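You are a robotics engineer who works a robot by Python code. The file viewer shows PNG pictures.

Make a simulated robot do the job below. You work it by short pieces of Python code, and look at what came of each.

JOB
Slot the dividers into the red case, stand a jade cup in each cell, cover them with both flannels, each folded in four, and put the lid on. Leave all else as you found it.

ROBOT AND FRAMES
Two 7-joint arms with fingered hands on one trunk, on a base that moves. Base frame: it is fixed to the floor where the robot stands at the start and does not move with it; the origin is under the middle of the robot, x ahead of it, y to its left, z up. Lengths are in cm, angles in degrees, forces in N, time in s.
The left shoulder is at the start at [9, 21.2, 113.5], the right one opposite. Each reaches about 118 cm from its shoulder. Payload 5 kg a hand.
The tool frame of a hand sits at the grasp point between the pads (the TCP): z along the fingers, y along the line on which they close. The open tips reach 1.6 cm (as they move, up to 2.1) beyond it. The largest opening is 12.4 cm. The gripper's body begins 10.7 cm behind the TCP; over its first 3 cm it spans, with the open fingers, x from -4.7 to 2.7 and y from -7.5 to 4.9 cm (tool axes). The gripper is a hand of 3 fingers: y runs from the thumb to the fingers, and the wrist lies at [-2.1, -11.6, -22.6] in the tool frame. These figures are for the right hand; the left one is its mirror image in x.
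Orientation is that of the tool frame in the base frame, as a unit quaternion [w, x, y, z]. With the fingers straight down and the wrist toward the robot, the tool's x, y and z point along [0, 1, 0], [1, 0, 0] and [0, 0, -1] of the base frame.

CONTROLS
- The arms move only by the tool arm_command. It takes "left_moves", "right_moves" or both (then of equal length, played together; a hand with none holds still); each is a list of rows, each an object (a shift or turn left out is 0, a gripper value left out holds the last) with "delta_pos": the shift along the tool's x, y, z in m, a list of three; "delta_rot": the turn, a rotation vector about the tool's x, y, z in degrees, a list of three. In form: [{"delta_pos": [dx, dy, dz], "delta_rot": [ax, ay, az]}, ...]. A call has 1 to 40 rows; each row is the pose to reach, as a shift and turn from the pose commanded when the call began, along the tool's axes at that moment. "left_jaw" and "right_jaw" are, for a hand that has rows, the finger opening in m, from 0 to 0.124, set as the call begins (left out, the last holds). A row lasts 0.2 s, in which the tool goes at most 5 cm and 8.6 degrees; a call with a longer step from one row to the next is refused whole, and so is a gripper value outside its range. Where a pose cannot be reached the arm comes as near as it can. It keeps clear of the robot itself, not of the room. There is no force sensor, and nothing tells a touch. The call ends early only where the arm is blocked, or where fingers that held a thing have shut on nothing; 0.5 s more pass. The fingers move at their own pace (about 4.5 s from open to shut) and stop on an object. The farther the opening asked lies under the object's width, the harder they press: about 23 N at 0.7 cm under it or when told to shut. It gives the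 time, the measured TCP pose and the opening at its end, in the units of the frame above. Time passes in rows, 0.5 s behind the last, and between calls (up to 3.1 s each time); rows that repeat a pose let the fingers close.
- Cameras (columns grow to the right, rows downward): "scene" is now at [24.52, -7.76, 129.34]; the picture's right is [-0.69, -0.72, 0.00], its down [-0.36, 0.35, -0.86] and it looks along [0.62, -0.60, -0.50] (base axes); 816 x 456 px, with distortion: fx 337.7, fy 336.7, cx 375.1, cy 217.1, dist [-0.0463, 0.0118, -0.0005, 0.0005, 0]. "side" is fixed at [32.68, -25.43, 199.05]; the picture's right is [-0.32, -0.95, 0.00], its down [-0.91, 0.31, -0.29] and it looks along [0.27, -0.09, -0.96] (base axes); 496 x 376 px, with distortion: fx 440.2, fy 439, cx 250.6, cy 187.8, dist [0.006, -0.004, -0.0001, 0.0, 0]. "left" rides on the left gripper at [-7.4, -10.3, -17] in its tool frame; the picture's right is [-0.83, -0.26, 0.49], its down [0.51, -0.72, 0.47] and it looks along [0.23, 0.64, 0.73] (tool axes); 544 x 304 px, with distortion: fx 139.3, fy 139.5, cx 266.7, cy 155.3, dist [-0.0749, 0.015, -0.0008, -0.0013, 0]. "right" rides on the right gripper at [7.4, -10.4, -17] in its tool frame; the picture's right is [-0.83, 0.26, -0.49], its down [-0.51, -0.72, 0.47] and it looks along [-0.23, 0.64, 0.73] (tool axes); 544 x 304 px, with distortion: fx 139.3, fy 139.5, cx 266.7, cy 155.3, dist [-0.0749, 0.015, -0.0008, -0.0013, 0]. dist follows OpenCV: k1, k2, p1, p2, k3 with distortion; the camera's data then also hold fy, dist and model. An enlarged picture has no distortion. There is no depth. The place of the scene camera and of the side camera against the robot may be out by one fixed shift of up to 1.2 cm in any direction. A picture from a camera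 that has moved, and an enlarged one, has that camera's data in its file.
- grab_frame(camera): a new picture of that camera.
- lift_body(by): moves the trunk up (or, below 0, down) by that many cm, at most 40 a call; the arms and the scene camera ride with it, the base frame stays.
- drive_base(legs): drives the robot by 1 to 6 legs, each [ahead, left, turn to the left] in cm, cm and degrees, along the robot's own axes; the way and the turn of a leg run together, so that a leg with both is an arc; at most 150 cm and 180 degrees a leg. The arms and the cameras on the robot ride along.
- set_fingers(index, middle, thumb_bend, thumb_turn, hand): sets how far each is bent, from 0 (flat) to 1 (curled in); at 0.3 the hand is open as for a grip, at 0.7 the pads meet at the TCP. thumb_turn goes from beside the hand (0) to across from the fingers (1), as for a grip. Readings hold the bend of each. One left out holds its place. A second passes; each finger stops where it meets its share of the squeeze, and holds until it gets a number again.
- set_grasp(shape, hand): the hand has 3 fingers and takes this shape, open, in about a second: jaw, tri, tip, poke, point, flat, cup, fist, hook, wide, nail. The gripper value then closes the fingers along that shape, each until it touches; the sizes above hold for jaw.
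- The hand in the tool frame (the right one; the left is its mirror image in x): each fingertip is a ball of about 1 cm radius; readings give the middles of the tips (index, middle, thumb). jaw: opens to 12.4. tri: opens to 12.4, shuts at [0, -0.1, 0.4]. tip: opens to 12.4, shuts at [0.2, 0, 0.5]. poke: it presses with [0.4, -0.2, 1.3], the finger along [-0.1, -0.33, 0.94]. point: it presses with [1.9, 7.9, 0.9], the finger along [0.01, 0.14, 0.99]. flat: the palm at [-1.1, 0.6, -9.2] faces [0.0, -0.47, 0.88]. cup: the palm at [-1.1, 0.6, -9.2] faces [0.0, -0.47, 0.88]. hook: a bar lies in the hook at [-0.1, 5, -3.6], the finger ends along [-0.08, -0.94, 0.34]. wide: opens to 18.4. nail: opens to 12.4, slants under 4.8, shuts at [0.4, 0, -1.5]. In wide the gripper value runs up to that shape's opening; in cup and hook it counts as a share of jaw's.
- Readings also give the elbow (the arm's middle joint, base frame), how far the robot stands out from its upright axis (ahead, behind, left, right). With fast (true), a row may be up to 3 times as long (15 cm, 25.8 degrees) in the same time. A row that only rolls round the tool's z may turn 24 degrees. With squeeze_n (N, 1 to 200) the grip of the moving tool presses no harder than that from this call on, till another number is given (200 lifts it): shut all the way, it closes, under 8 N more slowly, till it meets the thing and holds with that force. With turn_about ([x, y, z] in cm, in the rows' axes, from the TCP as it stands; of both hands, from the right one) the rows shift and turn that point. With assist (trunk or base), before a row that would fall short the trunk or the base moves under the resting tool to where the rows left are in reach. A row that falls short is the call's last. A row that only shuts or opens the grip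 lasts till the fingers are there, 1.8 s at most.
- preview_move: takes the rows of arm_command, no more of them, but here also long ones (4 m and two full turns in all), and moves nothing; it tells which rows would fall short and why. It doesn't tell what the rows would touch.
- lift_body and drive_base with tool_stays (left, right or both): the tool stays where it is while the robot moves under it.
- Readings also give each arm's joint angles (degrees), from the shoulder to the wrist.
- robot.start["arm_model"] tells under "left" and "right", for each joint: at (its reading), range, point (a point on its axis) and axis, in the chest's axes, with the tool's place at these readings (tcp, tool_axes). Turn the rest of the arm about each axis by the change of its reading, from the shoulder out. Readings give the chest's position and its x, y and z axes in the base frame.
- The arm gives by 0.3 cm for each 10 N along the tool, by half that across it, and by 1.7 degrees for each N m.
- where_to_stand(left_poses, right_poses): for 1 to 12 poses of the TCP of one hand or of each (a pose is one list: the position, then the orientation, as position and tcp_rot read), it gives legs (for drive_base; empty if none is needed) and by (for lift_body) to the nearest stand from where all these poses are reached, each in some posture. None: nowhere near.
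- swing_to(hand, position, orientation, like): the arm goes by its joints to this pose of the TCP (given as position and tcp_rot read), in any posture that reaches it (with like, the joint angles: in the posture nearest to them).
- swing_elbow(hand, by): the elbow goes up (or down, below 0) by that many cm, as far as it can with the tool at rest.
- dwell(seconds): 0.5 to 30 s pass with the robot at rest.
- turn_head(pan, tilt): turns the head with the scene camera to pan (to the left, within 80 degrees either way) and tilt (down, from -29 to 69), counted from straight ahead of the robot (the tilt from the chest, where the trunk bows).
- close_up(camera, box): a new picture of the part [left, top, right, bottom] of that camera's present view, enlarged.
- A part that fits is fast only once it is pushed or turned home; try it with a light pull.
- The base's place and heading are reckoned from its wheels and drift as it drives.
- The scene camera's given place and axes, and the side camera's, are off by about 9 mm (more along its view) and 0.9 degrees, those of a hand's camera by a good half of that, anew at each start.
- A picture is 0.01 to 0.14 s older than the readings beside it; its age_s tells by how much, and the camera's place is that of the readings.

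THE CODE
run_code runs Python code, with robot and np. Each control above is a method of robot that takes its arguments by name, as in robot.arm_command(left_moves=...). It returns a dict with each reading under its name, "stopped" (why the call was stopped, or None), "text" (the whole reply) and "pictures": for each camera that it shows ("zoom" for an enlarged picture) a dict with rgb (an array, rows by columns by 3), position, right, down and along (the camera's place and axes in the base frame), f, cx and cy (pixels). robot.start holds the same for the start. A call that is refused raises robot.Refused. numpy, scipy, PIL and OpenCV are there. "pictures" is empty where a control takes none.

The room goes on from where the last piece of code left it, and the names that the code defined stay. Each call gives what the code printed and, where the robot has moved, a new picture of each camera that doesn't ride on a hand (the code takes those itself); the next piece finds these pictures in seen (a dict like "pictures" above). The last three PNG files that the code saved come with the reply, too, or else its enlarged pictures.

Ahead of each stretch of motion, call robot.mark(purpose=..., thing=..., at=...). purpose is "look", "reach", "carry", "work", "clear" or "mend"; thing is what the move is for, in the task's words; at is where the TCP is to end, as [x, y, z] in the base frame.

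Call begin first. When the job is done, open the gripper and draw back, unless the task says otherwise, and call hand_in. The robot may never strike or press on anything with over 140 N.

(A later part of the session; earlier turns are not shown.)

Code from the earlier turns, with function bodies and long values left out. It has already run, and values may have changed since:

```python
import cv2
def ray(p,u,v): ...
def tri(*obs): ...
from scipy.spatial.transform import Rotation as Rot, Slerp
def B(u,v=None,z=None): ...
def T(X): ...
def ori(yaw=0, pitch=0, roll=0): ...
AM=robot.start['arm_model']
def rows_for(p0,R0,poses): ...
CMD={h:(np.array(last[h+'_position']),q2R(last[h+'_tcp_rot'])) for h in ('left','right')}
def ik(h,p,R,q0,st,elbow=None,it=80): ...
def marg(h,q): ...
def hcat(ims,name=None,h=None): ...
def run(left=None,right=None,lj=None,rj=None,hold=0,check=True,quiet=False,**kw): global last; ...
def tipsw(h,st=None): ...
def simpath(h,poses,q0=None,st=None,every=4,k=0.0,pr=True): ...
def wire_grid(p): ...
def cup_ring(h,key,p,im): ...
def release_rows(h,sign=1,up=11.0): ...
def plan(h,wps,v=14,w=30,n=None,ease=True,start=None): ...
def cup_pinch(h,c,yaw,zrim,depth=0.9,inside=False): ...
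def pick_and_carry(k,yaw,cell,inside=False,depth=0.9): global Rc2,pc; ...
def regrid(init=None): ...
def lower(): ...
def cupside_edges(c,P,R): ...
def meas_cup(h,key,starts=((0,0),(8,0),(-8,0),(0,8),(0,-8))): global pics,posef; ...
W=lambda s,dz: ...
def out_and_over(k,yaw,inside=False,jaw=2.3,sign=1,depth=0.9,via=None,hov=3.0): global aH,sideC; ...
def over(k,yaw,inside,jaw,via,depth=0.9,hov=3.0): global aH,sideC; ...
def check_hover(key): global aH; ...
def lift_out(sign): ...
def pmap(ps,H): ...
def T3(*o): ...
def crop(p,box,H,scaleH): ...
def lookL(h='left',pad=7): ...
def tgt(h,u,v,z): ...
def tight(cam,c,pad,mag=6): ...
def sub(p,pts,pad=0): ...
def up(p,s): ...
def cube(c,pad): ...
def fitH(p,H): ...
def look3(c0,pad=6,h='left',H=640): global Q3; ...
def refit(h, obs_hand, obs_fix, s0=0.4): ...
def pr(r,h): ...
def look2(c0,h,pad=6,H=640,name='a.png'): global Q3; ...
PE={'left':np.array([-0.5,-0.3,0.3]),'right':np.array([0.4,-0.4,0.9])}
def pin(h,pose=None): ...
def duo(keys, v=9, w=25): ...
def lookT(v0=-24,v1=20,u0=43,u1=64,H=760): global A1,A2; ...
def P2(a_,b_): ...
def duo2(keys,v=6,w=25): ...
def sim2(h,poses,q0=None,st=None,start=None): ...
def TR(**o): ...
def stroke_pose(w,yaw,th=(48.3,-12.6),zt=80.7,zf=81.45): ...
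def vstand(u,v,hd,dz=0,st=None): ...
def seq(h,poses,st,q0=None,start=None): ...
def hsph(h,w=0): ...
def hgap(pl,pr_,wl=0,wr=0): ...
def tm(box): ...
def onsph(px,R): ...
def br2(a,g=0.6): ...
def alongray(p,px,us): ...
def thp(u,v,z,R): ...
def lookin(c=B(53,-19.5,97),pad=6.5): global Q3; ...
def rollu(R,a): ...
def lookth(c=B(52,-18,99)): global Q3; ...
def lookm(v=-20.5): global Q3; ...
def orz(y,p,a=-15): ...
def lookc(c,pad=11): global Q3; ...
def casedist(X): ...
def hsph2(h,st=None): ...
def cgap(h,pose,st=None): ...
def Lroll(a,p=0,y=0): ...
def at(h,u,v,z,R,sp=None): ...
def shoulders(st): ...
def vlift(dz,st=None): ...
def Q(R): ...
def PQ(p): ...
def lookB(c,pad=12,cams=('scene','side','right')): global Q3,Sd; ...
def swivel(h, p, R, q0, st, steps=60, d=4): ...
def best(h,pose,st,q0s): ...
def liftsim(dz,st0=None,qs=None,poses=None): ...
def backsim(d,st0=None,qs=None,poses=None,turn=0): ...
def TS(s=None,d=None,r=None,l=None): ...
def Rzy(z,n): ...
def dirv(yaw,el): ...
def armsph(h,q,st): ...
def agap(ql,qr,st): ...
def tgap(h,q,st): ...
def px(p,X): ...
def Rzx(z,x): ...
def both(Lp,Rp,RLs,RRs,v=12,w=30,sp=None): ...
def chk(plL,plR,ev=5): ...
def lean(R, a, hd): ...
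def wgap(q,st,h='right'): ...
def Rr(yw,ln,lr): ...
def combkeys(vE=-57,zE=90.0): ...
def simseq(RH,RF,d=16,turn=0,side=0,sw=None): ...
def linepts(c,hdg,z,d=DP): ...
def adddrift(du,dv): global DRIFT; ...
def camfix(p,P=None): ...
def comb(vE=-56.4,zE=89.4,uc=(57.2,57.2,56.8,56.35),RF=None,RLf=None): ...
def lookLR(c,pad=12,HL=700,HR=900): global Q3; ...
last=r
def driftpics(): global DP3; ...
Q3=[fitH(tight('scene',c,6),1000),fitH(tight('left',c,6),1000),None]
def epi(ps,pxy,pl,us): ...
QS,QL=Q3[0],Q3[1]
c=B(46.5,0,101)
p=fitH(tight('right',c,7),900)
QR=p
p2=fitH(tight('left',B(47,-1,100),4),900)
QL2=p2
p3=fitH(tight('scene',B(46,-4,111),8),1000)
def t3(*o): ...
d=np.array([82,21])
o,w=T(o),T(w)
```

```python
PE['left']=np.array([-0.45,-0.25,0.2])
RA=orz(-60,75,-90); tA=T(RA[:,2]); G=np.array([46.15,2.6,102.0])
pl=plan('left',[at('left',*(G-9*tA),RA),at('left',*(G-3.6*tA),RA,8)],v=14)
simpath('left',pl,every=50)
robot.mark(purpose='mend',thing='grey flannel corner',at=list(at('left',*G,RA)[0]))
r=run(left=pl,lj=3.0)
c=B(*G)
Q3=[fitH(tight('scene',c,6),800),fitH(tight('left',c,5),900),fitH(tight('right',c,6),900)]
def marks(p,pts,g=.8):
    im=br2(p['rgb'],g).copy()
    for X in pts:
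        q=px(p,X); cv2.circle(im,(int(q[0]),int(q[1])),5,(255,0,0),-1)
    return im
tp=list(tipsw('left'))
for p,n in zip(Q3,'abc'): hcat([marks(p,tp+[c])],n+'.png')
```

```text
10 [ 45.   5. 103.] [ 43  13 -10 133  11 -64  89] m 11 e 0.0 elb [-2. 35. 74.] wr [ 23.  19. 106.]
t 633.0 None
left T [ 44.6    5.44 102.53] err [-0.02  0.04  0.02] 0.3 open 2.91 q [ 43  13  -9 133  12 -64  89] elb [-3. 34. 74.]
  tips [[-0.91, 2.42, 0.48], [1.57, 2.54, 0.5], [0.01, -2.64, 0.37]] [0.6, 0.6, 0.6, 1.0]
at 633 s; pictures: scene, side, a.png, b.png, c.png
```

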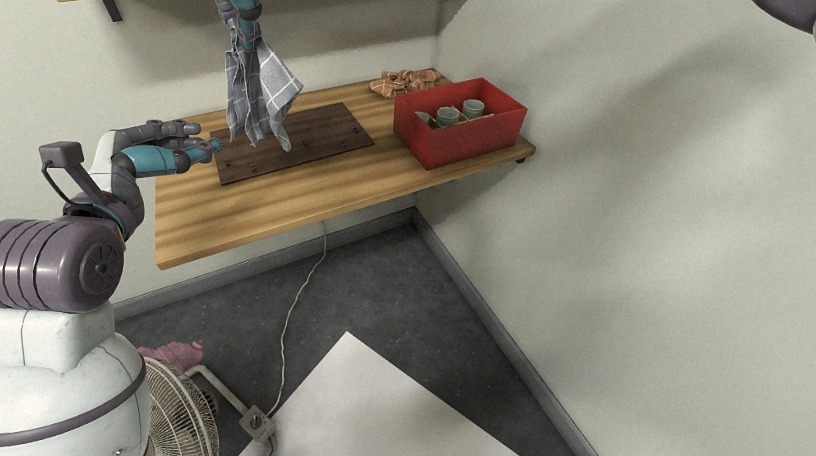

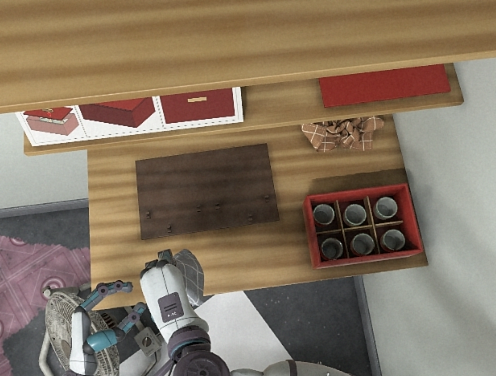

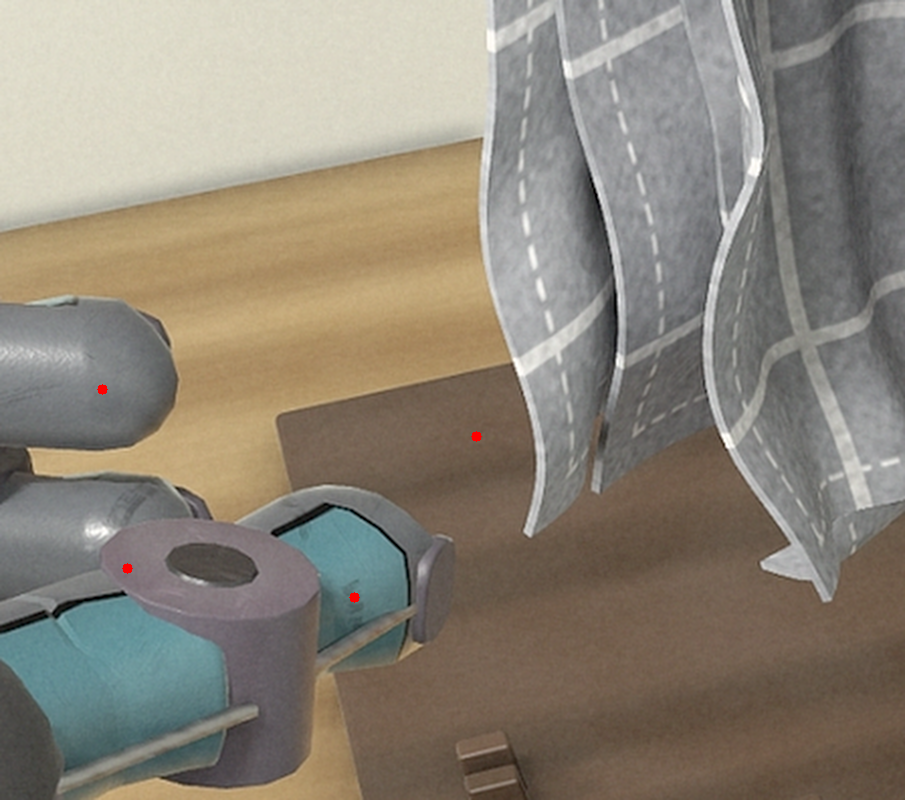

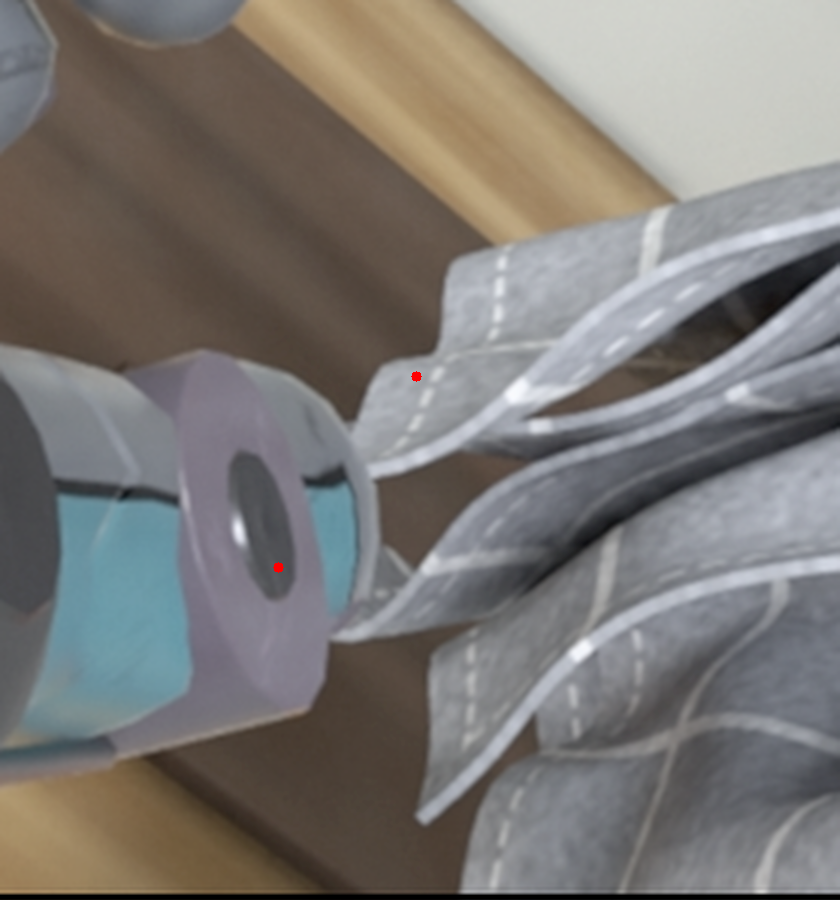

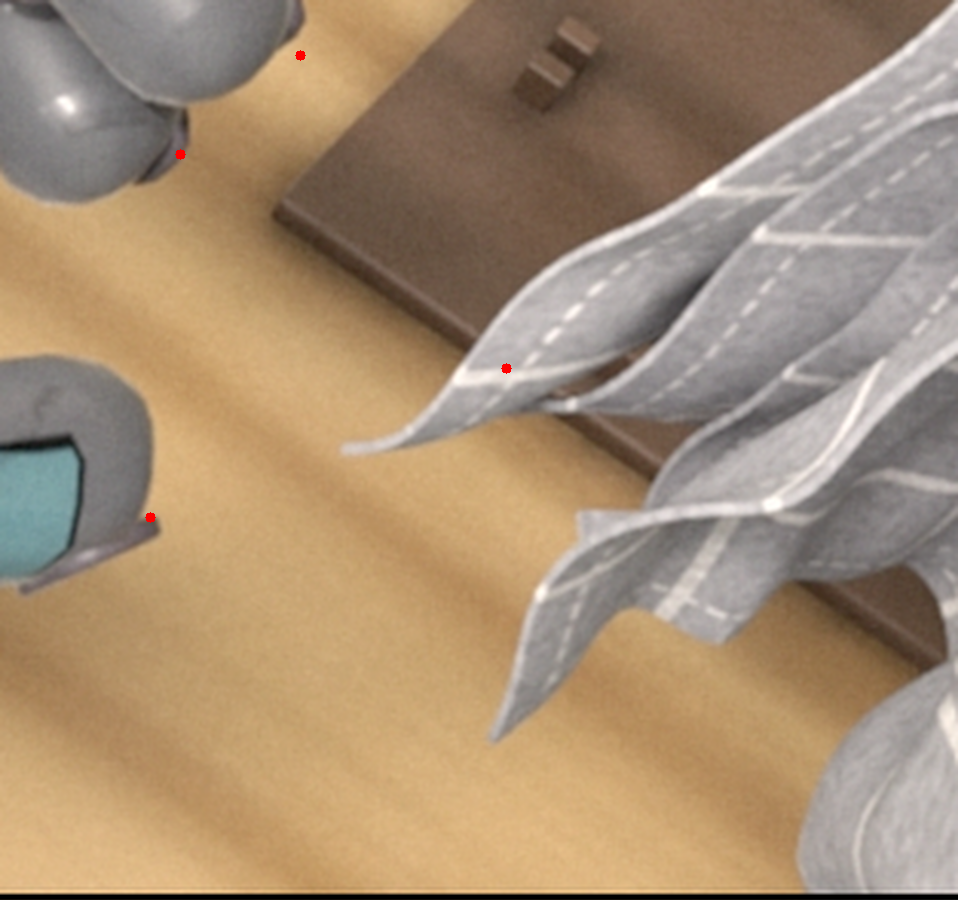

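```python
print('Al1',TR(s=(517,367),l=(515,393)),t3((QL,(310,334)),(Q3[1],(515,393))))
print('Ahem',TR(s=(570,473),l=(400,443)),t3((QL,(166,364)),(Q3[1],(400,443))))
print('Apl1',TR(s=(622,360),l=(540,426)))
print('Bl1',TR(s=(733,440),l=(580,652)),t3((QL,(332,476)),(Q3[1],(580,652))))
print('Bc',TR(s=(826,599),l=(423,821)))
print('Bpl1',t3((QL2,(230,353)),(Q3[1],(430,565))))
print('A edge line',t3((QL,(88,245)),(Q3[1],(438,355))))
print(T(tipsw('left')))
```

```text
Al1 (array([ 46.2,   1.8, 102.7]), [0.12, 0.12]) (array([ 45.5,   2.3, 103. ]), [0.04, 0.04])
Ahem (array([ 46.8,   1.7, 100.8]), [0.02, 0.02]) (array([ 46.1,   2.1, 101.3]), [0.06, 0.06])
Apl1 (array([ 47.3,   0.6, 101.8]), [0.11, 0.11])
Bl1 (array([ 45.5,  -0.4, 101.4]), [0.13, 0.13]) (array([ 44.9,   0.1, 101.7]), [0.05, 0.05])
Bc (array([45.2, -0.9, 98.9]), [0.15, 0.15])
Bpl1 (array([47.7, -0.4, 99.2]), [0.04, 0.04])
A edge line (array([ 48.3,   1.2, 100.8]), [0.08, 0.08])
[[ 46.9    6.64 103.32]
 [ 46.69   7.23 100.91]
 [ 42.34   4.42 102.47]]
at 633 s; pictures: none, as the robot has not moved
```

```python
G=np.array([46.95,2.15,101.8])
r=run(left=plan('left',[at('left',*G,RA)],v=6))
r=robot.set_fingers(index=.76,middle=.72,thumb_bend=.73,hand='left'); last=r; pr(r,'left') if 'left_position' in r else print(r['text'])
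c=B(*G)
Q3=[fitH(tight('scene',c,6),800),fitH(tight('left',c,5),900),fitH(tight('right',c,6),900)]
for p,n in zip(Q3,'abc'): hcat([br2(p['rgb'],.8)],n+'.png')
```

```text
t 634.6 None
left T [ 47.17   1.94 101.39] err [ 0.01 -0.01  0.01] 0.4 open 2.91 q [ 46  13 -14 129   7 -62  93] elb [-0. 34. 75.]
  tips [[-0.91, 2.42, 0.48], [1.57, 2.54, 0.5], [0.01, -2.64, 0.37]] [0.6, 0.6, 0.6, 1.0]
635.8 [ 47.14   1.94 101.42] 0.33 [0.73, 0.72, 0.7, 1.0] [[-0.79, 0.51, -0.08], [1.58, 0.49, 0.16], [-0.12, -1.06, 0.39]]
at 636 s; pictures: scene, side, a.png, b.png, c.png
```

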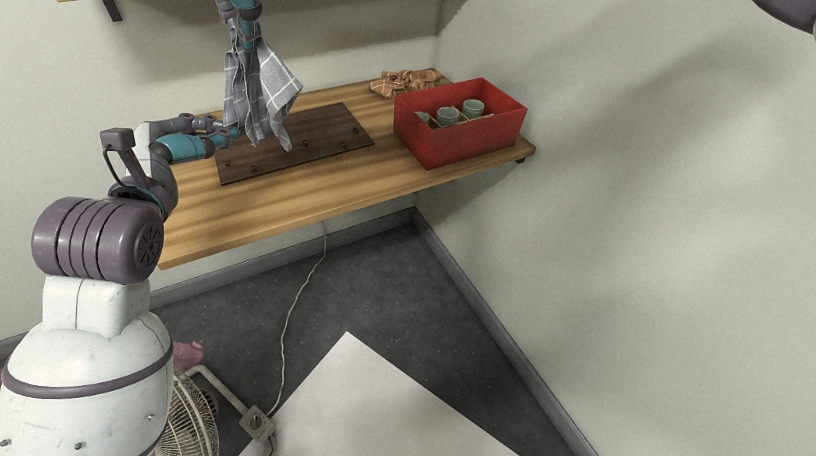

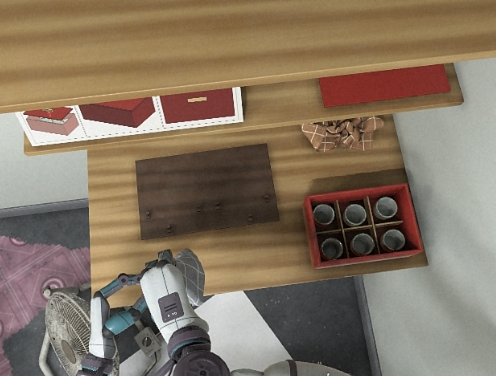

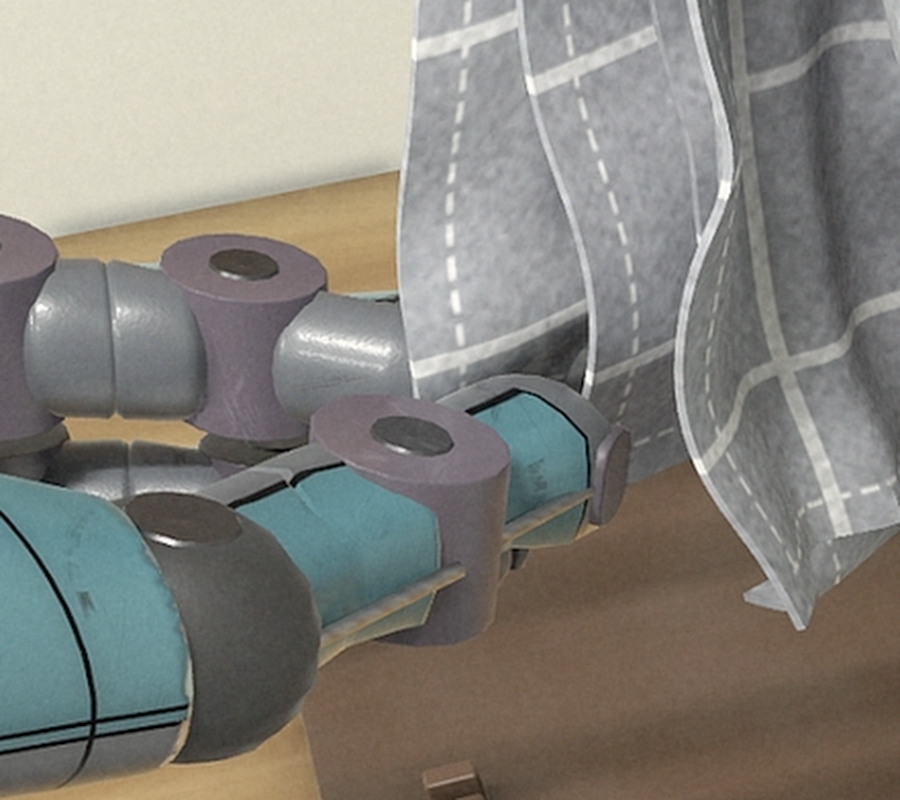

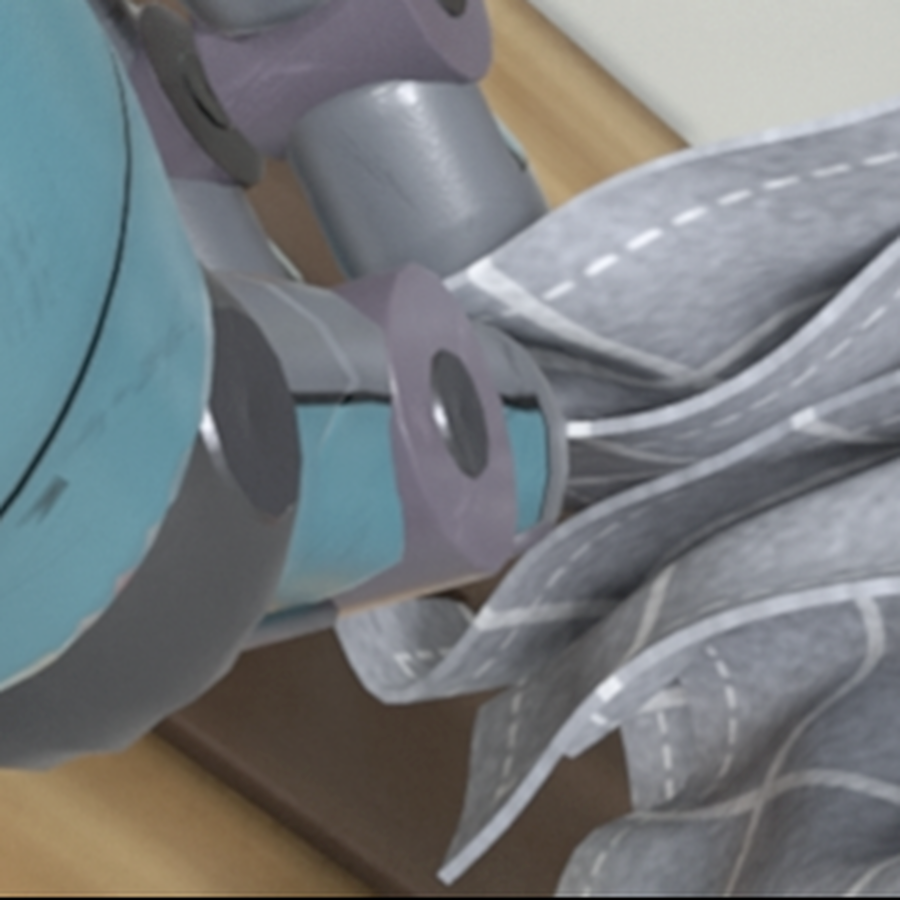

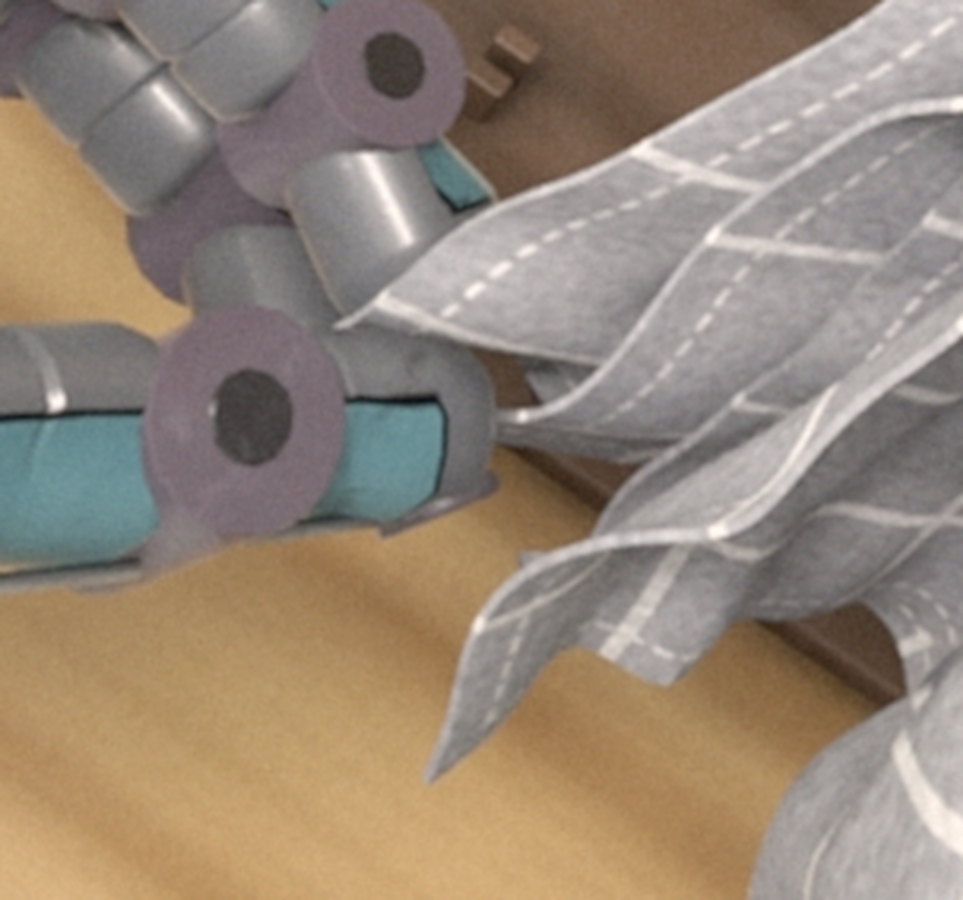

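```python
RH=ori(10,52,38); print(T(RH.T).round(2))
RW=Rzy(dirv(-10,0),(0,-1,0))
SL=Slerp([0,1],Rot.from_matrix([CMD['left'][1],RH])); SR=Slerp([0,1],Rot.from_matrix([CMD['right'][1],RW]))
sl=lambda f:SL(f).as_matrix(); sr=lambda f:SR(f).as_matrix()
pL1,pR1=both([(48,6,112),(50,6.5,123)],[(47,-5,120),(48,-7,124)],[sl(.15),sl(.35)],[sr(.03),sr(.08)],v=14,w=35)
chk(pL1,pR1,4)
ql=simpath('left',pL1,pr=False)[-1][0]; qr=simpath('right',pR1,pr=False)[-1][0]
pL2=plan('left',[at('left',53,4,131,sl(.6)),at('left',58,-6,136,RH)],v=9,w=25,start=pL1[-1])
pR2=plan('right',[at('right',47,-15,125,sr(.15)),at('right',44,-20,116,sr(.55)),at('right',42,-19,103,RW)],v=15,w=40,start=pR1[-1])
print(len(pL2),len(pR2))
N=max(len(pL2),len(pR2)); pL2=[pL2[0]]*(N-len(pL2))+pL2; pR2=pR2+[pR2[-1]]*(N-len(pR2))
a=simpath('left',pL2,q0=ql); b=simpath('right',pR2,q0=qr); print([agap(x[0],y[0],last)[0] for x,y in zip(a,b)],min(wgap(y[0],last) for y in b))
```

```text
[[-0.61  0.69  0.38]
 [ 0.61  0.11  0.79]
 [ 0.5   0.71 -0.49]]
   3 [ 48.   5. 108.] [ 56  16 -15 132   6 -78  90] m 12 e 0.0 elb [ 7. 35. 78.] wr [ 26.  16. 114.]
   7 [ 49.   6. 119.] [  78   18  -23  128    3 -102   81] m 13 e 0.0 elb [20. 34. 90.] wr [ 26.  12. 128.]
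   10 [ 50.   6. 123.] [  87   18  -26  125    1 -109   77] m 6 e 0.0 elb [24. 34. 96.] wr [ 27.  10. 133.]
   3 [ 47.  -6. 119.] [136  43 -87 117  54 -65  66] m 27 e 0.0 elb [  8. -51. 129.] wr [ 28. -12. 135.]
   7 [ 48.  -8. 123.] [137  45 -85 116  54 -65  68] m 28 e 0.0 elb [  7. -51. 129.] wr [ 28. -14. 138.]
   10 [ 49.  -8. 125.] [138  45 -84 115  54 -65  69] m 29 e 0.0 elb [  7. -52. 129.] wr [ 28. -14. 139.]
n 11 dist [14.1, 13.9, 13.8, 13.3, 13.5, 13.7]
agap (1.3, (8, 8)) tab 33.0 18.7 case (39.4, 4, 52.4)
every row is in reach
left fingertips at the last pose, as now bent (base frame): [[50.7, -4.6, 123.8], [50.7, -2.8, 122.1], [49.5, -4.9, 122.3]]
right fingertips at the last pose, as now bent (base frame): [[46.1, -17.7, 125.0], [45.5, -19.8, 124.8], [44.6, -
18 18
   3 [ 51.   6. 127.] [  97   17  -34  118   -2 -115   70] m 0 e 0.2 elb [ 28.  32. 103.] wr [ 28.   5. 138.]
   7 [ 53.   3. 132.] [ 106   12  -40  107  -15 -115   54] m 0 e 1.7 elb [ 30.  27. 109.] wr [ 31.  -3. 142.]
   11 [ 55.  -0. 135.] [ 108    2  -43   95  -32 -115   36] m 0 e 0.2 elb [ 30.  19. 111.] wr [ 34. -12. 142.]
   15 [ 58.  -5. 136.] [ 114   -2  -53   80  -37 -113   30] m 2 e 0.0 elb [ 29.  15. 115.] wr [ 37. -21. 140.]
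   17 [ 58.  -6. 136.] [ 115   -3  -55   77  -38 -113   29] m 2 e 0.0 elb [ 29.  14. 116.] wr [ 38. -22. 139.]
   3 [ 47. -16. 126.] [136  55 -82 119  51 -61  73] m 25 e 0.0 elb [  1. -57. 127.] wr [ 26. -22. 138.]
   7 [ 45. -21. 120.] [121  62 -80 132  16 -70 114] m 12 e 0.0 elb [ -3. -59. 119.] wr [ 20. -22. 125.]
   11 [ 43. -22. 113.] [105  55 -82 135 -12 -95 146] m 9 e 0.0 elb [  1. -56. 111.] wr [ 19. -16. 113.]
   15 [ 42. -21. 105.] [  88   40  -77  127  -30 -115  167] m 0 e 0.9 elb [  6. -48.  99.] wr [ 21.  -7. 103.]
   17 [ 42. -20. 103.] [  78   35  -67  124  -39 -115  164] m 0 e 0.5 elb [  4. -45.  92.] wr [ 22.  -5. 101.]
[1.7, 3.1, 4.9, 6.0, 6.7, 7.3, 7.8, 8.7, 8.6, 7.3, 6.6, 5.8, 5.5, 5.8, 6.4, 6.3, 6.5, 6.7] 1.9
at 636 s; pictures: scene, side
```

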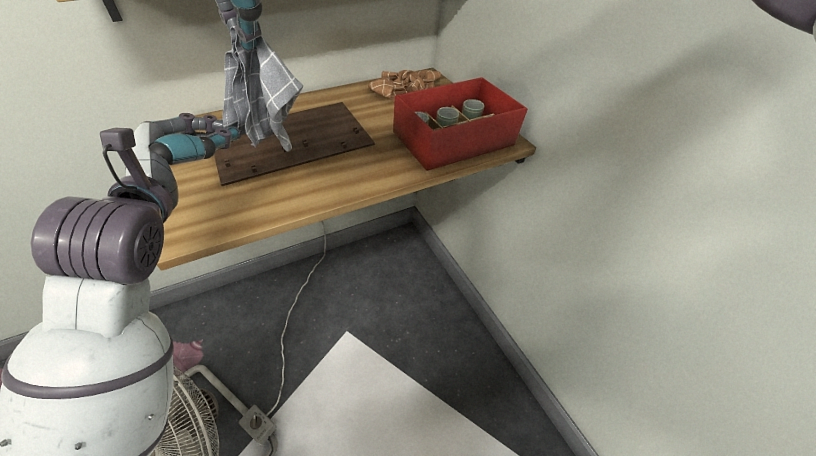

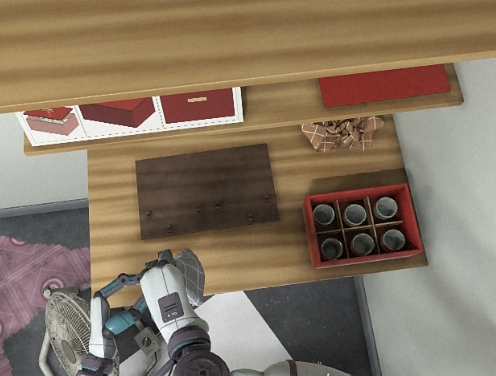

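```python
rng_=np.random.default_rng(0)
def postures(h,pose,st,n=40):
    R_=np.array(AM[h]['range']); out=[]
    for _ in range(n):
        q0=R_[:,0]+rng_.random(7)*(R_[:,1]-R_[:,0]); q,e,a,P=ik(h,*pose,q0,st,it=60)
        if e<0.3 and a<1: out.append((q,P))
    return out
def show(h,pose,st,n=40):
    O=postures(h,pose,st,n); fam={}
    for q,P in O:
        b=best(h,pose,st,[q]) or (q,P); key=tuple((b[0]/25).round().astype(int)); fam[key]=b
    for b in sorted(fam.values(),key=lambda b:-marg(h,b[0]))[:4]: print('  ',b[0].round(0).astype(int),'m',round(marg(h,b[0])),'elb',T(b[1][3]).round(0),'wr',T(b[1][5]).round(0))
for nm,R_ in (('proven',Rzy(dirv(-33,15),(-.98,-.2,0))),('fwd thumb left',Rzy(dirv(0,0),(0,-1,0))),('fwd thumb right',Rzy(dirv(0,0),(0,1,0))),('-33 thumb right',Rzy(dirv(-33,0),(.5,.8,0))),('-33 el-30 thumb left',Rzy(dirv(-33,-30),(-.5,-.8,0)))):
    print(nm); show('right',at('right',52,-4,101,R_),last,16)
```

```text
proven
   [ 63  -8 -42  78  80 100 -26] m 15 elb [  5. -10.  80.] wr [41. 15. 90.]
   [  63   -8  -42   78 -100 -100  154] m 15 elb [  5. -10.  80.] wr [41. 15. 90.]
fwd thumb left
   [ 60   5 -44 107 121  85 -32] m 28 elb [  2. -21.  78.] wr [30.  6. 99.]
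   [ 58   4 -43 107 -60 -83 147] m 25 elb [  1. -20.  77.] wr [30.  6. 99.]
   [ 141    2 -139  107 -146  109   54] m 6 elb [ 23. -22. 133.] wr [30.  6. 99.]
fwd thumb right
   [  51    5  -12  116 -132   50   66] m 28 elb [ -4. -22.  75.] wr [ 30. -16. 104.]
   [  51    6  -13  116 -133   49   67] m 28 elb [ -4. -23.  75.] wr [ 30. -16. 104.]
   [ 128   43 -119  116  -43  -36   44] m 28 elb [  9. -51. 122.] wr [ 30. -16. 104.]
   [105  48 -90 116 -28 -25  14] m 28 elb [  5. -53. 109.] wr [ 30. -16. 104.]
-33 thumb right
   [ 129   27 -119  117  -11  -79   26] m 27 elb [ 18. -41. 123.] wr [ 27.  -2. 104.]
   [ 69  22 -50 117 158  60 146] m 6 elb [  4. -35.  84.] wr [ 27.  -2. 104.]
-33 el-30 thumb left
   [ 147   -7 -135   87  -94  103   37] m 12 elb [ 21. -13. 138.] wr [ 41.  16. 110.]
   [ 147   -7 -135   87   86 -103 -143] m 12 elb [ 21. -13. 138.] wr [ 41.  16. 110.]
   [  68  -21  -28   87  -76 -113  126] m 2 elb [ 8. -1. 85.] wr [ 41.  16. 110.]
   [ 68 -21 -28  87 104 113 -54] m 2 elb [ 8. -1. 85.] wr [ 41.  16. 110.]
at 636 s; pictures: none, as the robot has not moved
```

```python
ql0=np.array(last['left_joint angles'],float)
def bestq(h,pose,st,q0):
    q=ik(h,*pose,q0,st)[0]; b=best(h,pose,st,[q]); return b
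for dz in (0,10):
  st=vlift(dz) if dz else last
  for o_ in ((10,52,38),(30,45,38),(45,35,38),(45,20,45),(30,30,20),(60,20,45),(20,35,45)):
    R_=ori(*o_); M=T(R_.T); dg=(M[2]-M[0])/2**.5
    b=bestq('left',at('left',57,-2,133,R_),st,[115,-3,-55,77,-38,-113,29])
    print(dz,o_,'diag',dg.round(2),'thumb',(-M[1]).round(2),'yaw',round(np.degrees(np.arctan2(-M[1][1],-M[1][0]))%360),None if b is None else (b[0].round(0).astype(int).tolist(),round(marg('left',b[0])),T(b[1][3]).round(0),T(b[1][5]).round(0)))
```

```text
0 (10, 52, 38) diag [ 0.79  0.02 -0.61] thumb [-0.61 -0.11 -0.79] yaw 190 ([99, -10, -36, 86, -61, -100, 15], 13, array([ 25.,  10., 104.]), array([ 37., -18., 136.]))
0 (30, 45, 38) diag [ 0.67  0.25 -0.7 ] thumb [-0.61 -0.35 -0.71] yaw 210 ([106, -18, -30, 64, -74, -111, 18], 4, array([ 25.,   4., 111.]), array([ 44., -24., 139.]))
0 (45, 35, 38) diag [ 0.49  0.32 -0.81] thumb [-0.58 -0.58 -0.57] yaw 225 None
0 (45, 20, 45) diag [ 0.24  0.24 -0.94] thumb [-0.66 -0.66 -0.34] yaw 225 None
0 (30, 30, 20) diag [ 0.6  -0.14 -0.78] thumb [-0.75 -0.43 -0.5 ] yaw 210 ([107, -20, -18, 72, -62, -112, 17], 3, array([ 24.,   3., 111.]), array([ 42., -18., 147.]))
0 (60, 20, 45) diag [ 0.17  0.3  -0.94] thumb [-0.47 -0.81 -0.34] yaw 240 None
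0 (20, 35, 45) diag [ 0.54  0.2  -0.82] thumb [-0.77 -0.28 -0.57] yaw 200 ([107, -18, -28, 66, -67, -111, 7], 4, array([ 25.,   4., 111.]), array([ 44., -23., 141.]))
10 (10, 52, 38) diag [ 0.79  0.02 -0.61] thumb [-0.61 -0.11 -0.79] yaw 190 ([85, -7, -39, 87, -63, -99, 23], 16, array([ 22.,  12., 108.]), array([ 37., -18., 136.]))
10 (30, 45, 38) diag [ 0.67  0.25 -0.7 ] thumb [-0.61 -0.35 -0.71] yaw 210 ([92, -17, -30, 66, -76, -109, 24], 6, array([ 21.,   5., 114.]), array([ 44., -24., 139.]))
10 (45, 35, 38) diag [ 0.49  0.32 -0.81] thumb [-0.58 -0.58 -0.57] yaw 225 None
10 (45, 20, 45) diag [ 0.24  0.24 -0.94] thumb [-0.66 -0.66 -0.34] yaw 225 None
10 (30, 30, 20) diag [ 0.6  -0.14 -0.78] thumb [-0.75 -0.43 -0.5 ] yaw 210 ([92, -17, -22, 76, -60, -111, 23], 4, array([ 22.,   5., 114.]), array([ 42., -18., 147.]))
10 (60, 20, 45) diag [ 0.17  0.3  -0.94] thumb [-0.47 -0.81 -0.34] yaw 240 None
10 (20, 35, 45) diag [ 0.54  0.2  -0.82] thumb [-0.77 -0.28 -0.57] yaw 200 ([93, -16, -30, 68, -69, -109, 13], 6, array([ 22.,   5., 114.]), array([ 44., -23., 141.]))
at 636 s; pictures: none, as the robot has not moved
```

```python
RW=Rzy(dirv(18,-15),(.25,-1,.25))
SR=Slerp([0,1],Rot.from_matrix([CMD['right'][1],RW]))
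RM=ori(-15,50,5)
SL1=Slerp([0,1],Rot.from_matrix([CMD['left'][1],RM]))
pL2,pR2=both([(48,4,105),(51,7,117),(55,4,130),(58,-5,135)],[(47,-6,115),(49,-16,115),(49,-20,108),(47,-20,101)],[SL1(.08).as_matrix(),SL1(.5).as_matrix(),RM,RH],[SR(f).as_matrix() for f in (.02,.25,.65,1)],sp=[5,13,13,12],w=36)
a=simpath('left',pL2); b=simpath('right',pR2); print([agap(x[0],y[0],last)[0] for x,y in zip(a,b)],min(wgap(y[0],last) for y in b))
print(robot.preview_move(left_moves=rows_for(*CMD['left'],pL2),right_moves=rows_for(*CMD['right'],pR2))['text'][:400])
```

```text
3 [ 48.   3. 103.] [ 49  15 -15 129   8 -64  91] m 15 e 0.0 elb [ 2. 36. 76.] wr [ 26.  16. 107.]
   7 [ 50.   6. 110.] [ 60  23 -18 130  10 -72  81] m 14 e 0.0 elb [10. 40. 82.] wr [ 28.  18. 115.]
   11 [ 52.   7. 120.] [ 80  30 -26 126  12 -80  64] m 18 e 0.0 elb [20. 44. 93.] wr [ 29.  16. 127.]
   15 [ 55.   4. 130.] [ 97  30 -37 119  12 -82  45] m 25 e 0.0 elb [ 26.  42. 104.] wr [ 31.  11. 135.]
   19 [ 57.   1. 133.] [ 111   19  -52  107   -7 -102   41] m 13 e 0.0 elb [ 30.  33. 113.] wr [ 32.  -3. 139.]
   23 [ 58.  -4. 135.] [ 120    5  -64   84  -22 -115   38] m 0 e 0.4 elb [ 31.  21. 119.] wr [ 37. -19. 139.]
   25 [ 58.  -5. 135.] [ 119    1  -62   79  -29 -115   34] m 0 e 0.6 elb [ 30.  18. 118.] wr [ 38. -21. 138.]
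   3 [ 47.  -6. 116.] [134  44 -88 118  51 -64  67] m 26 e 0.0 elb [  8. -51. 127.] wr [ 29. -12. 132.]
   7 [ 49. -12. 116.] [130  51 -86 119  46 -59  73] m 25 e 0.0 elb [  4. -55. 124.] wr [ 29. -19. 130.]
   11 [ 49. -19. 115.] [122  59 -83 121  33 -55  91] m 23 e 0.0 elb [ -1. -58. 120.] wr [ 27. -25. 125.]
   15 [ 49. -22. 109.] [107  61 -79 125   8 -60 123] m 19 e 0.0 elb [ -3. -59. 113.] wr [ 25. -25. 115.]
   19 [ 49. -22. 105.] [ 97  58 -77 126  -6 -69 142] m 18 e 0.0 elb [ -3. -58. 108.] wr [ 24. -22. 108.]
   23 [ 47. -22. 102.] [ 89  55 -75 127 -16 -79 157] m 15 e 0.0 elb [ -2. -56. 104.] wr [ 22. -19. 103.]
   25 [ 47. -22. 101.] [ 88  54 -75 127 -17 -80 159] m 13 e 0.0 elb [ -2. -56. 103.] wr [ 22. -18. 103.]
[11.8, 11.9, 11.8, 11.8, 11.8, 12.1, 12.2, 13.0, 14.2, 15.1, 15.3, 15.3, 15.5, 16.0, 16.7, 17.2, 16.8, 16.2, 16.2, 16.9, 16.4, 14.9, 14.0, 12.9, 11.9, 11.3] 2.1
every row is in reach
left fingertips at the last pose, as now bent (base frame): [[56.2, -18.2, 135.4], [55.2, -16.0, 136.4], [55.1, -17.1, 134.3]]
right fingertips at the last pose, as now bent (base frame): [[41.7, -31.1, 102.0], [41.0, -31.4, 99.9], [41.8, -29.4, 100.7]]
at 636 s; pictures: scene, side
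```

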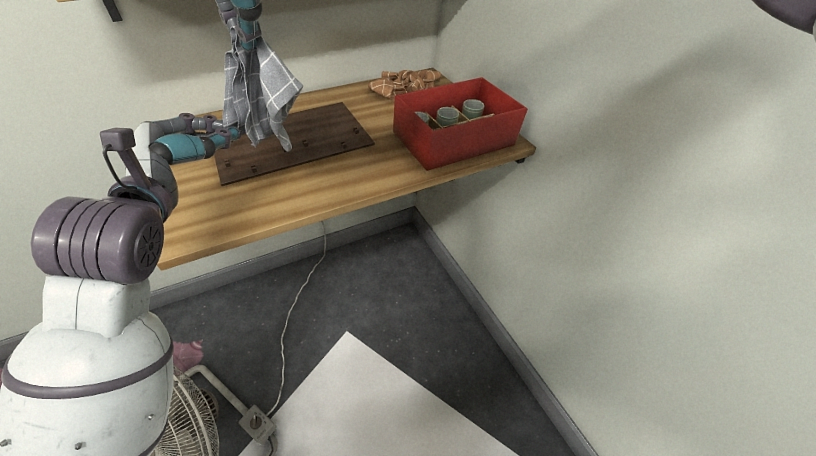

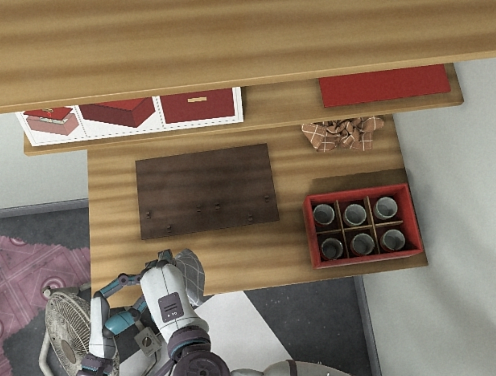

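```python
q_=np.array([90,19,-33,118,31,-98,32.]); q_=ik('right',*CMD['right'],q_,last)[0]
b=simpath('right',pR2,q0=q_); print([agap(x[0],y[0],last)[0] for x,y in zip(a,b)],min(wgap(y[0],last) for y in b))
robot.mark(purpose='mend',thing='grey flannel',at=list(pL2[-1][0]))
r=robot.swing_elbow(hand='right',by=-30); last=r; print(r['stopped'],np.round(r['right_joint angles']),T(r['right_elbow']),r['right_opening'],T(np.array(r['right_position'])-CMD['right'][0]))
```

```text
3 [ 47.  -6. 116.] [ 89  20 -31 118  32 -96  31] m 19 e 0.0 elb [ 15. -36.  97.] wr [ 29. -12. 132.]
   7 [ 49. -12. 116.] [ 84  24 -24 119  31 -90  34] m 25 e 0.0 elb [ 11. -39.  95.] wr [ 29. -19. 130.]
   11 [ 49. -19. 115.] [ 74  25 -15 121  26 -81  43] m 23 e 0.0 elb [  6. -40.  89.] wr [ 27. -25. 125.]
   15 [ 49. -22. 109.] [ 59  18  -8 125  10 -70  58] m 19 e 0.0 elb [ -1. -33.  80.] wr [ 25. -25. 115.]
   19 [ 49. -22. 105.] [ 50   8  -5 126  -4 -62  68] m 18 e 0.0 elb [ -5. -25.  75.] wr [ 24. -22. 108.]
   23 [ 47. -22. 102.] [ 43  -2  -3 127 -15 -54  78] m 17 e 0.0 elb [-10. -15.  73.] wr [ 22. -19. 103.]
   25 [ 47. -22. 101.] [ 42  -4  -3 127 -17 -53  79] m 17 e 0.0 elb [-10. -14.  73.] wr [ 22. -18. 103.]
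[11.8, 11.9, 11.8, 11.8, 11.8, 12.1, 12.2, 13.0, 14.2, 15.1, 15.3, 15.3, 15.5, 16.0, 16.7, 17.2, 16.8, 16.2, 16.2, 16.9, 16.4, 14.9, 14.0, 12.9, 11.9, 11.3] 21.1
None [ 90.  20. -33. 119.  32. -97.  33.] [ 15.42 -35.89  98.3 ] 0.57 [-0.08 -0.09  0.05]
at 639 s; pictures: scene, side
```

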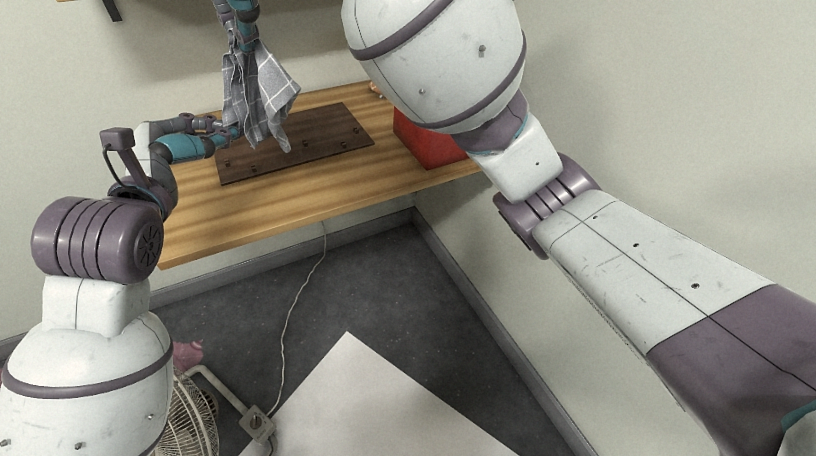

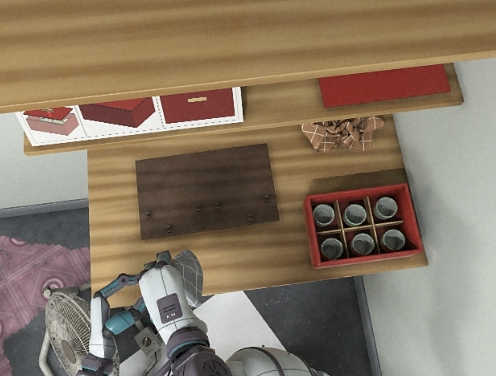

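```python
pL2=[CMD['left']]*3+pL2; pR2=[CMD['right']]*3+pR2
r=run(left=pL2,right=pR2,rj=5.0,hold=2)
lookB(B(57,-5,112),26,cams=('scene','side','right'))
```

```text
t 649.8 None
left T [ 57.94  -5.36 135.42] err [ 0.02  0.04 -0.01] 0.4 open 0.34 q [ 117    0  -59   79  -32 -115   32] elb [ 30.  17. 117.]
  tips [[-0.99, 0.24, -0.09], [1.58, 0.49, 0.16], [0.01, -1.14, 0.38]] [0.73, 0.72, 0.7, 1.0]
right T [ 47.1  -21.54 101.14] err [-0.05 -0.   -0.  ] 0.3 open 4.75 q [ 43  10 -11 127 -21 -58  97] elb [-11. -25.  73.]
  tips [[0.74, 3.5, 0.44], [-1.59, 3.5, 0.51], [0.0, -3.54, 0.4]] [0.54, 0.54, 0.56, 1.0]
at 658 s; pictures: scene, side, a.png, b.png, c.png
```

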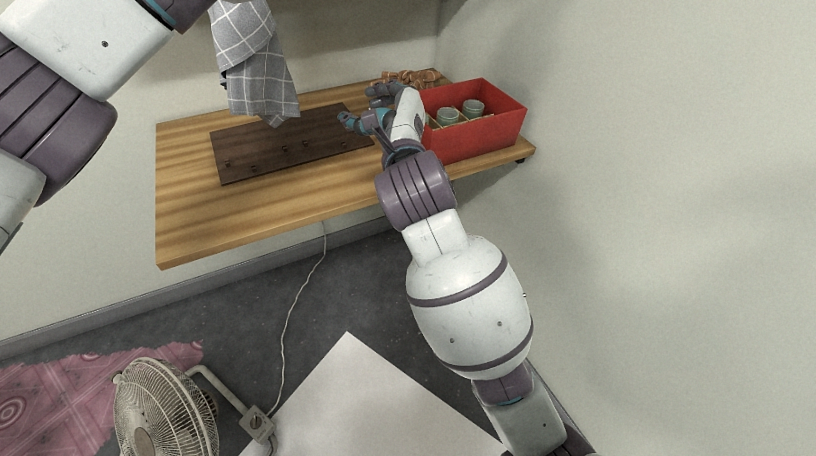

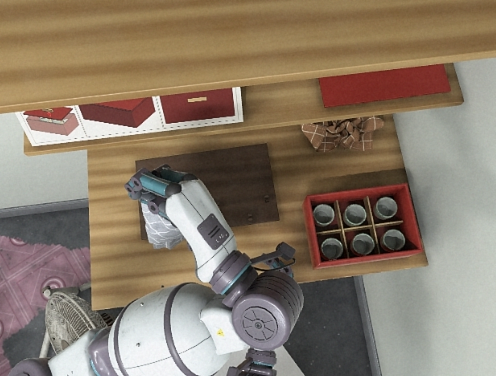

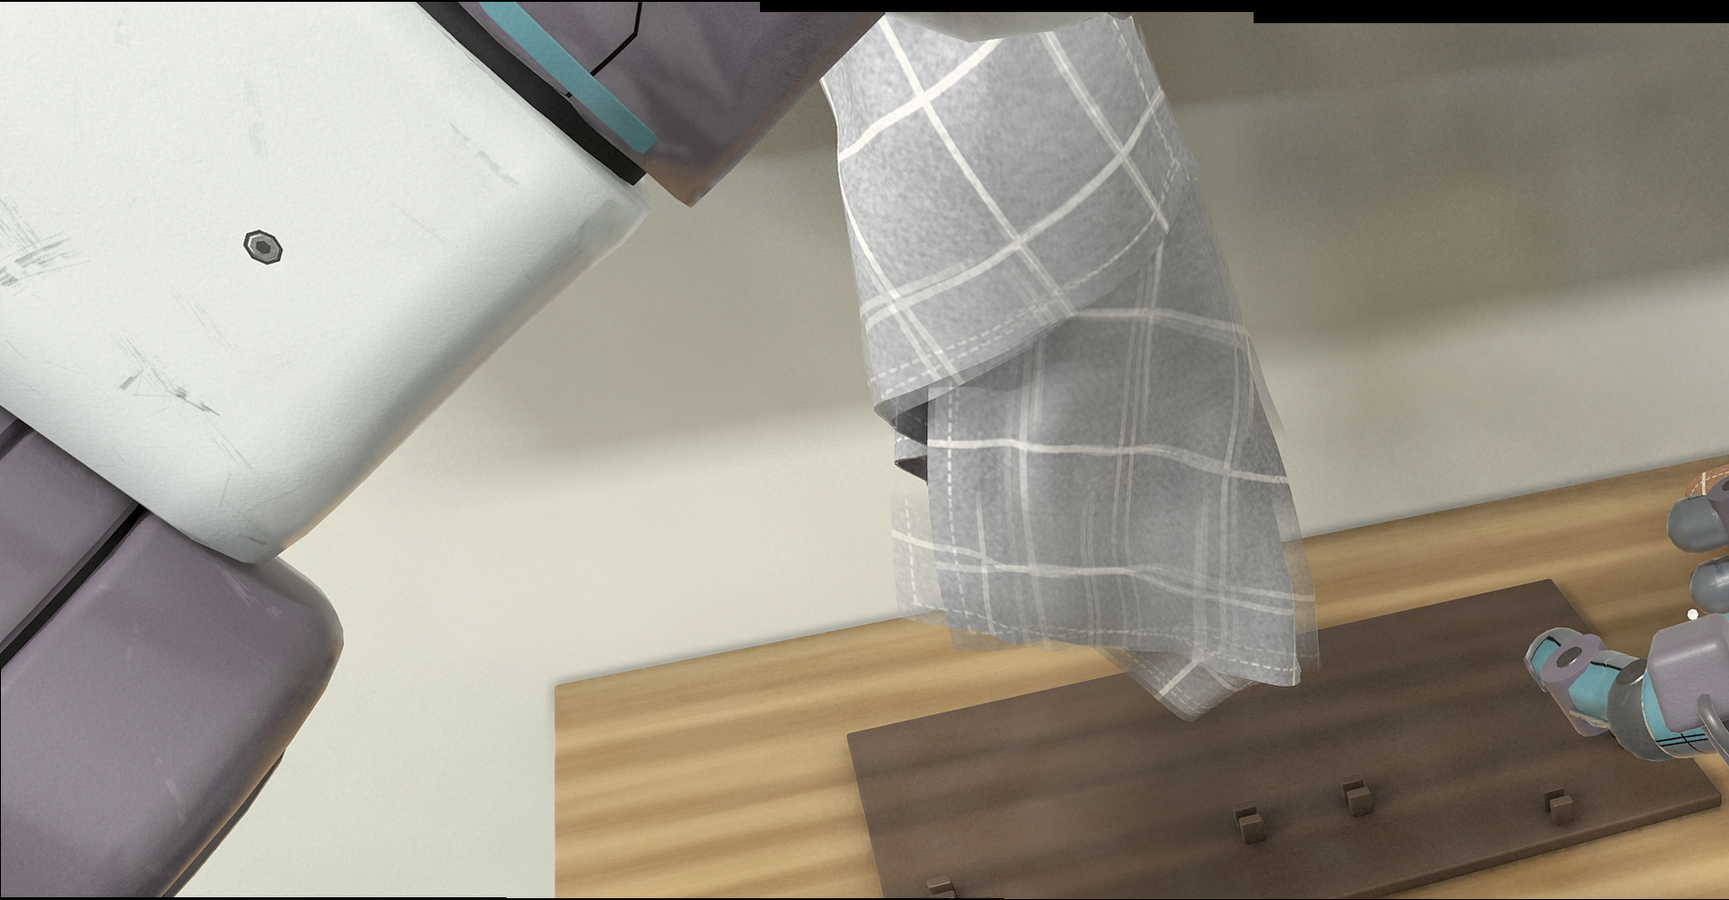

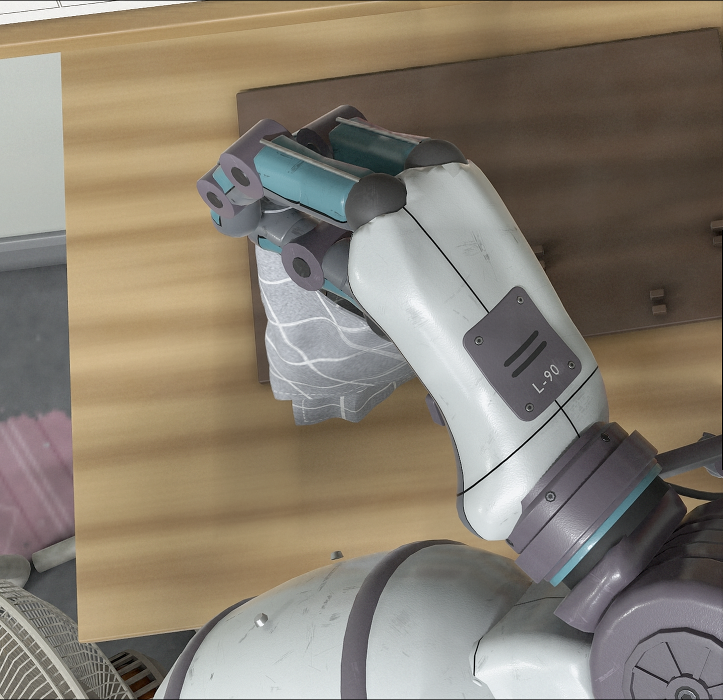

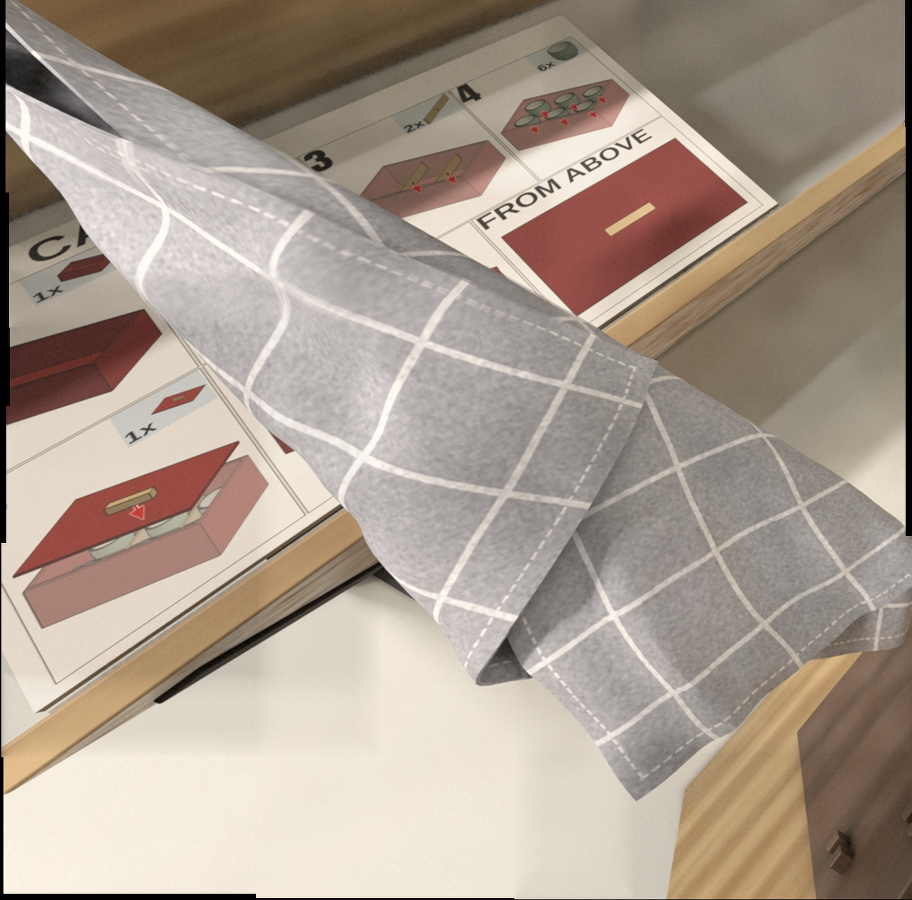

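```python
c=B(53,-2,100)
Q3=[fitH(tight('scene',c,10),900),None,fitH(tight('right',c,9),900)]
hcat([br2(Q3[0]['rgb'],.8)],'a.png');hcat([br2(Q3[2]['rgb'],.8)],'c.png')
try:
    Q3[1]=fitH(tight('left',B(54,-3,104),9),900); hcat([br2(Q3[1]['rgb'],.8)],'b.png')
except Exception as e: print(e)
```

```text
division by zero
at 658 s; pictures: a.png, c.png
```

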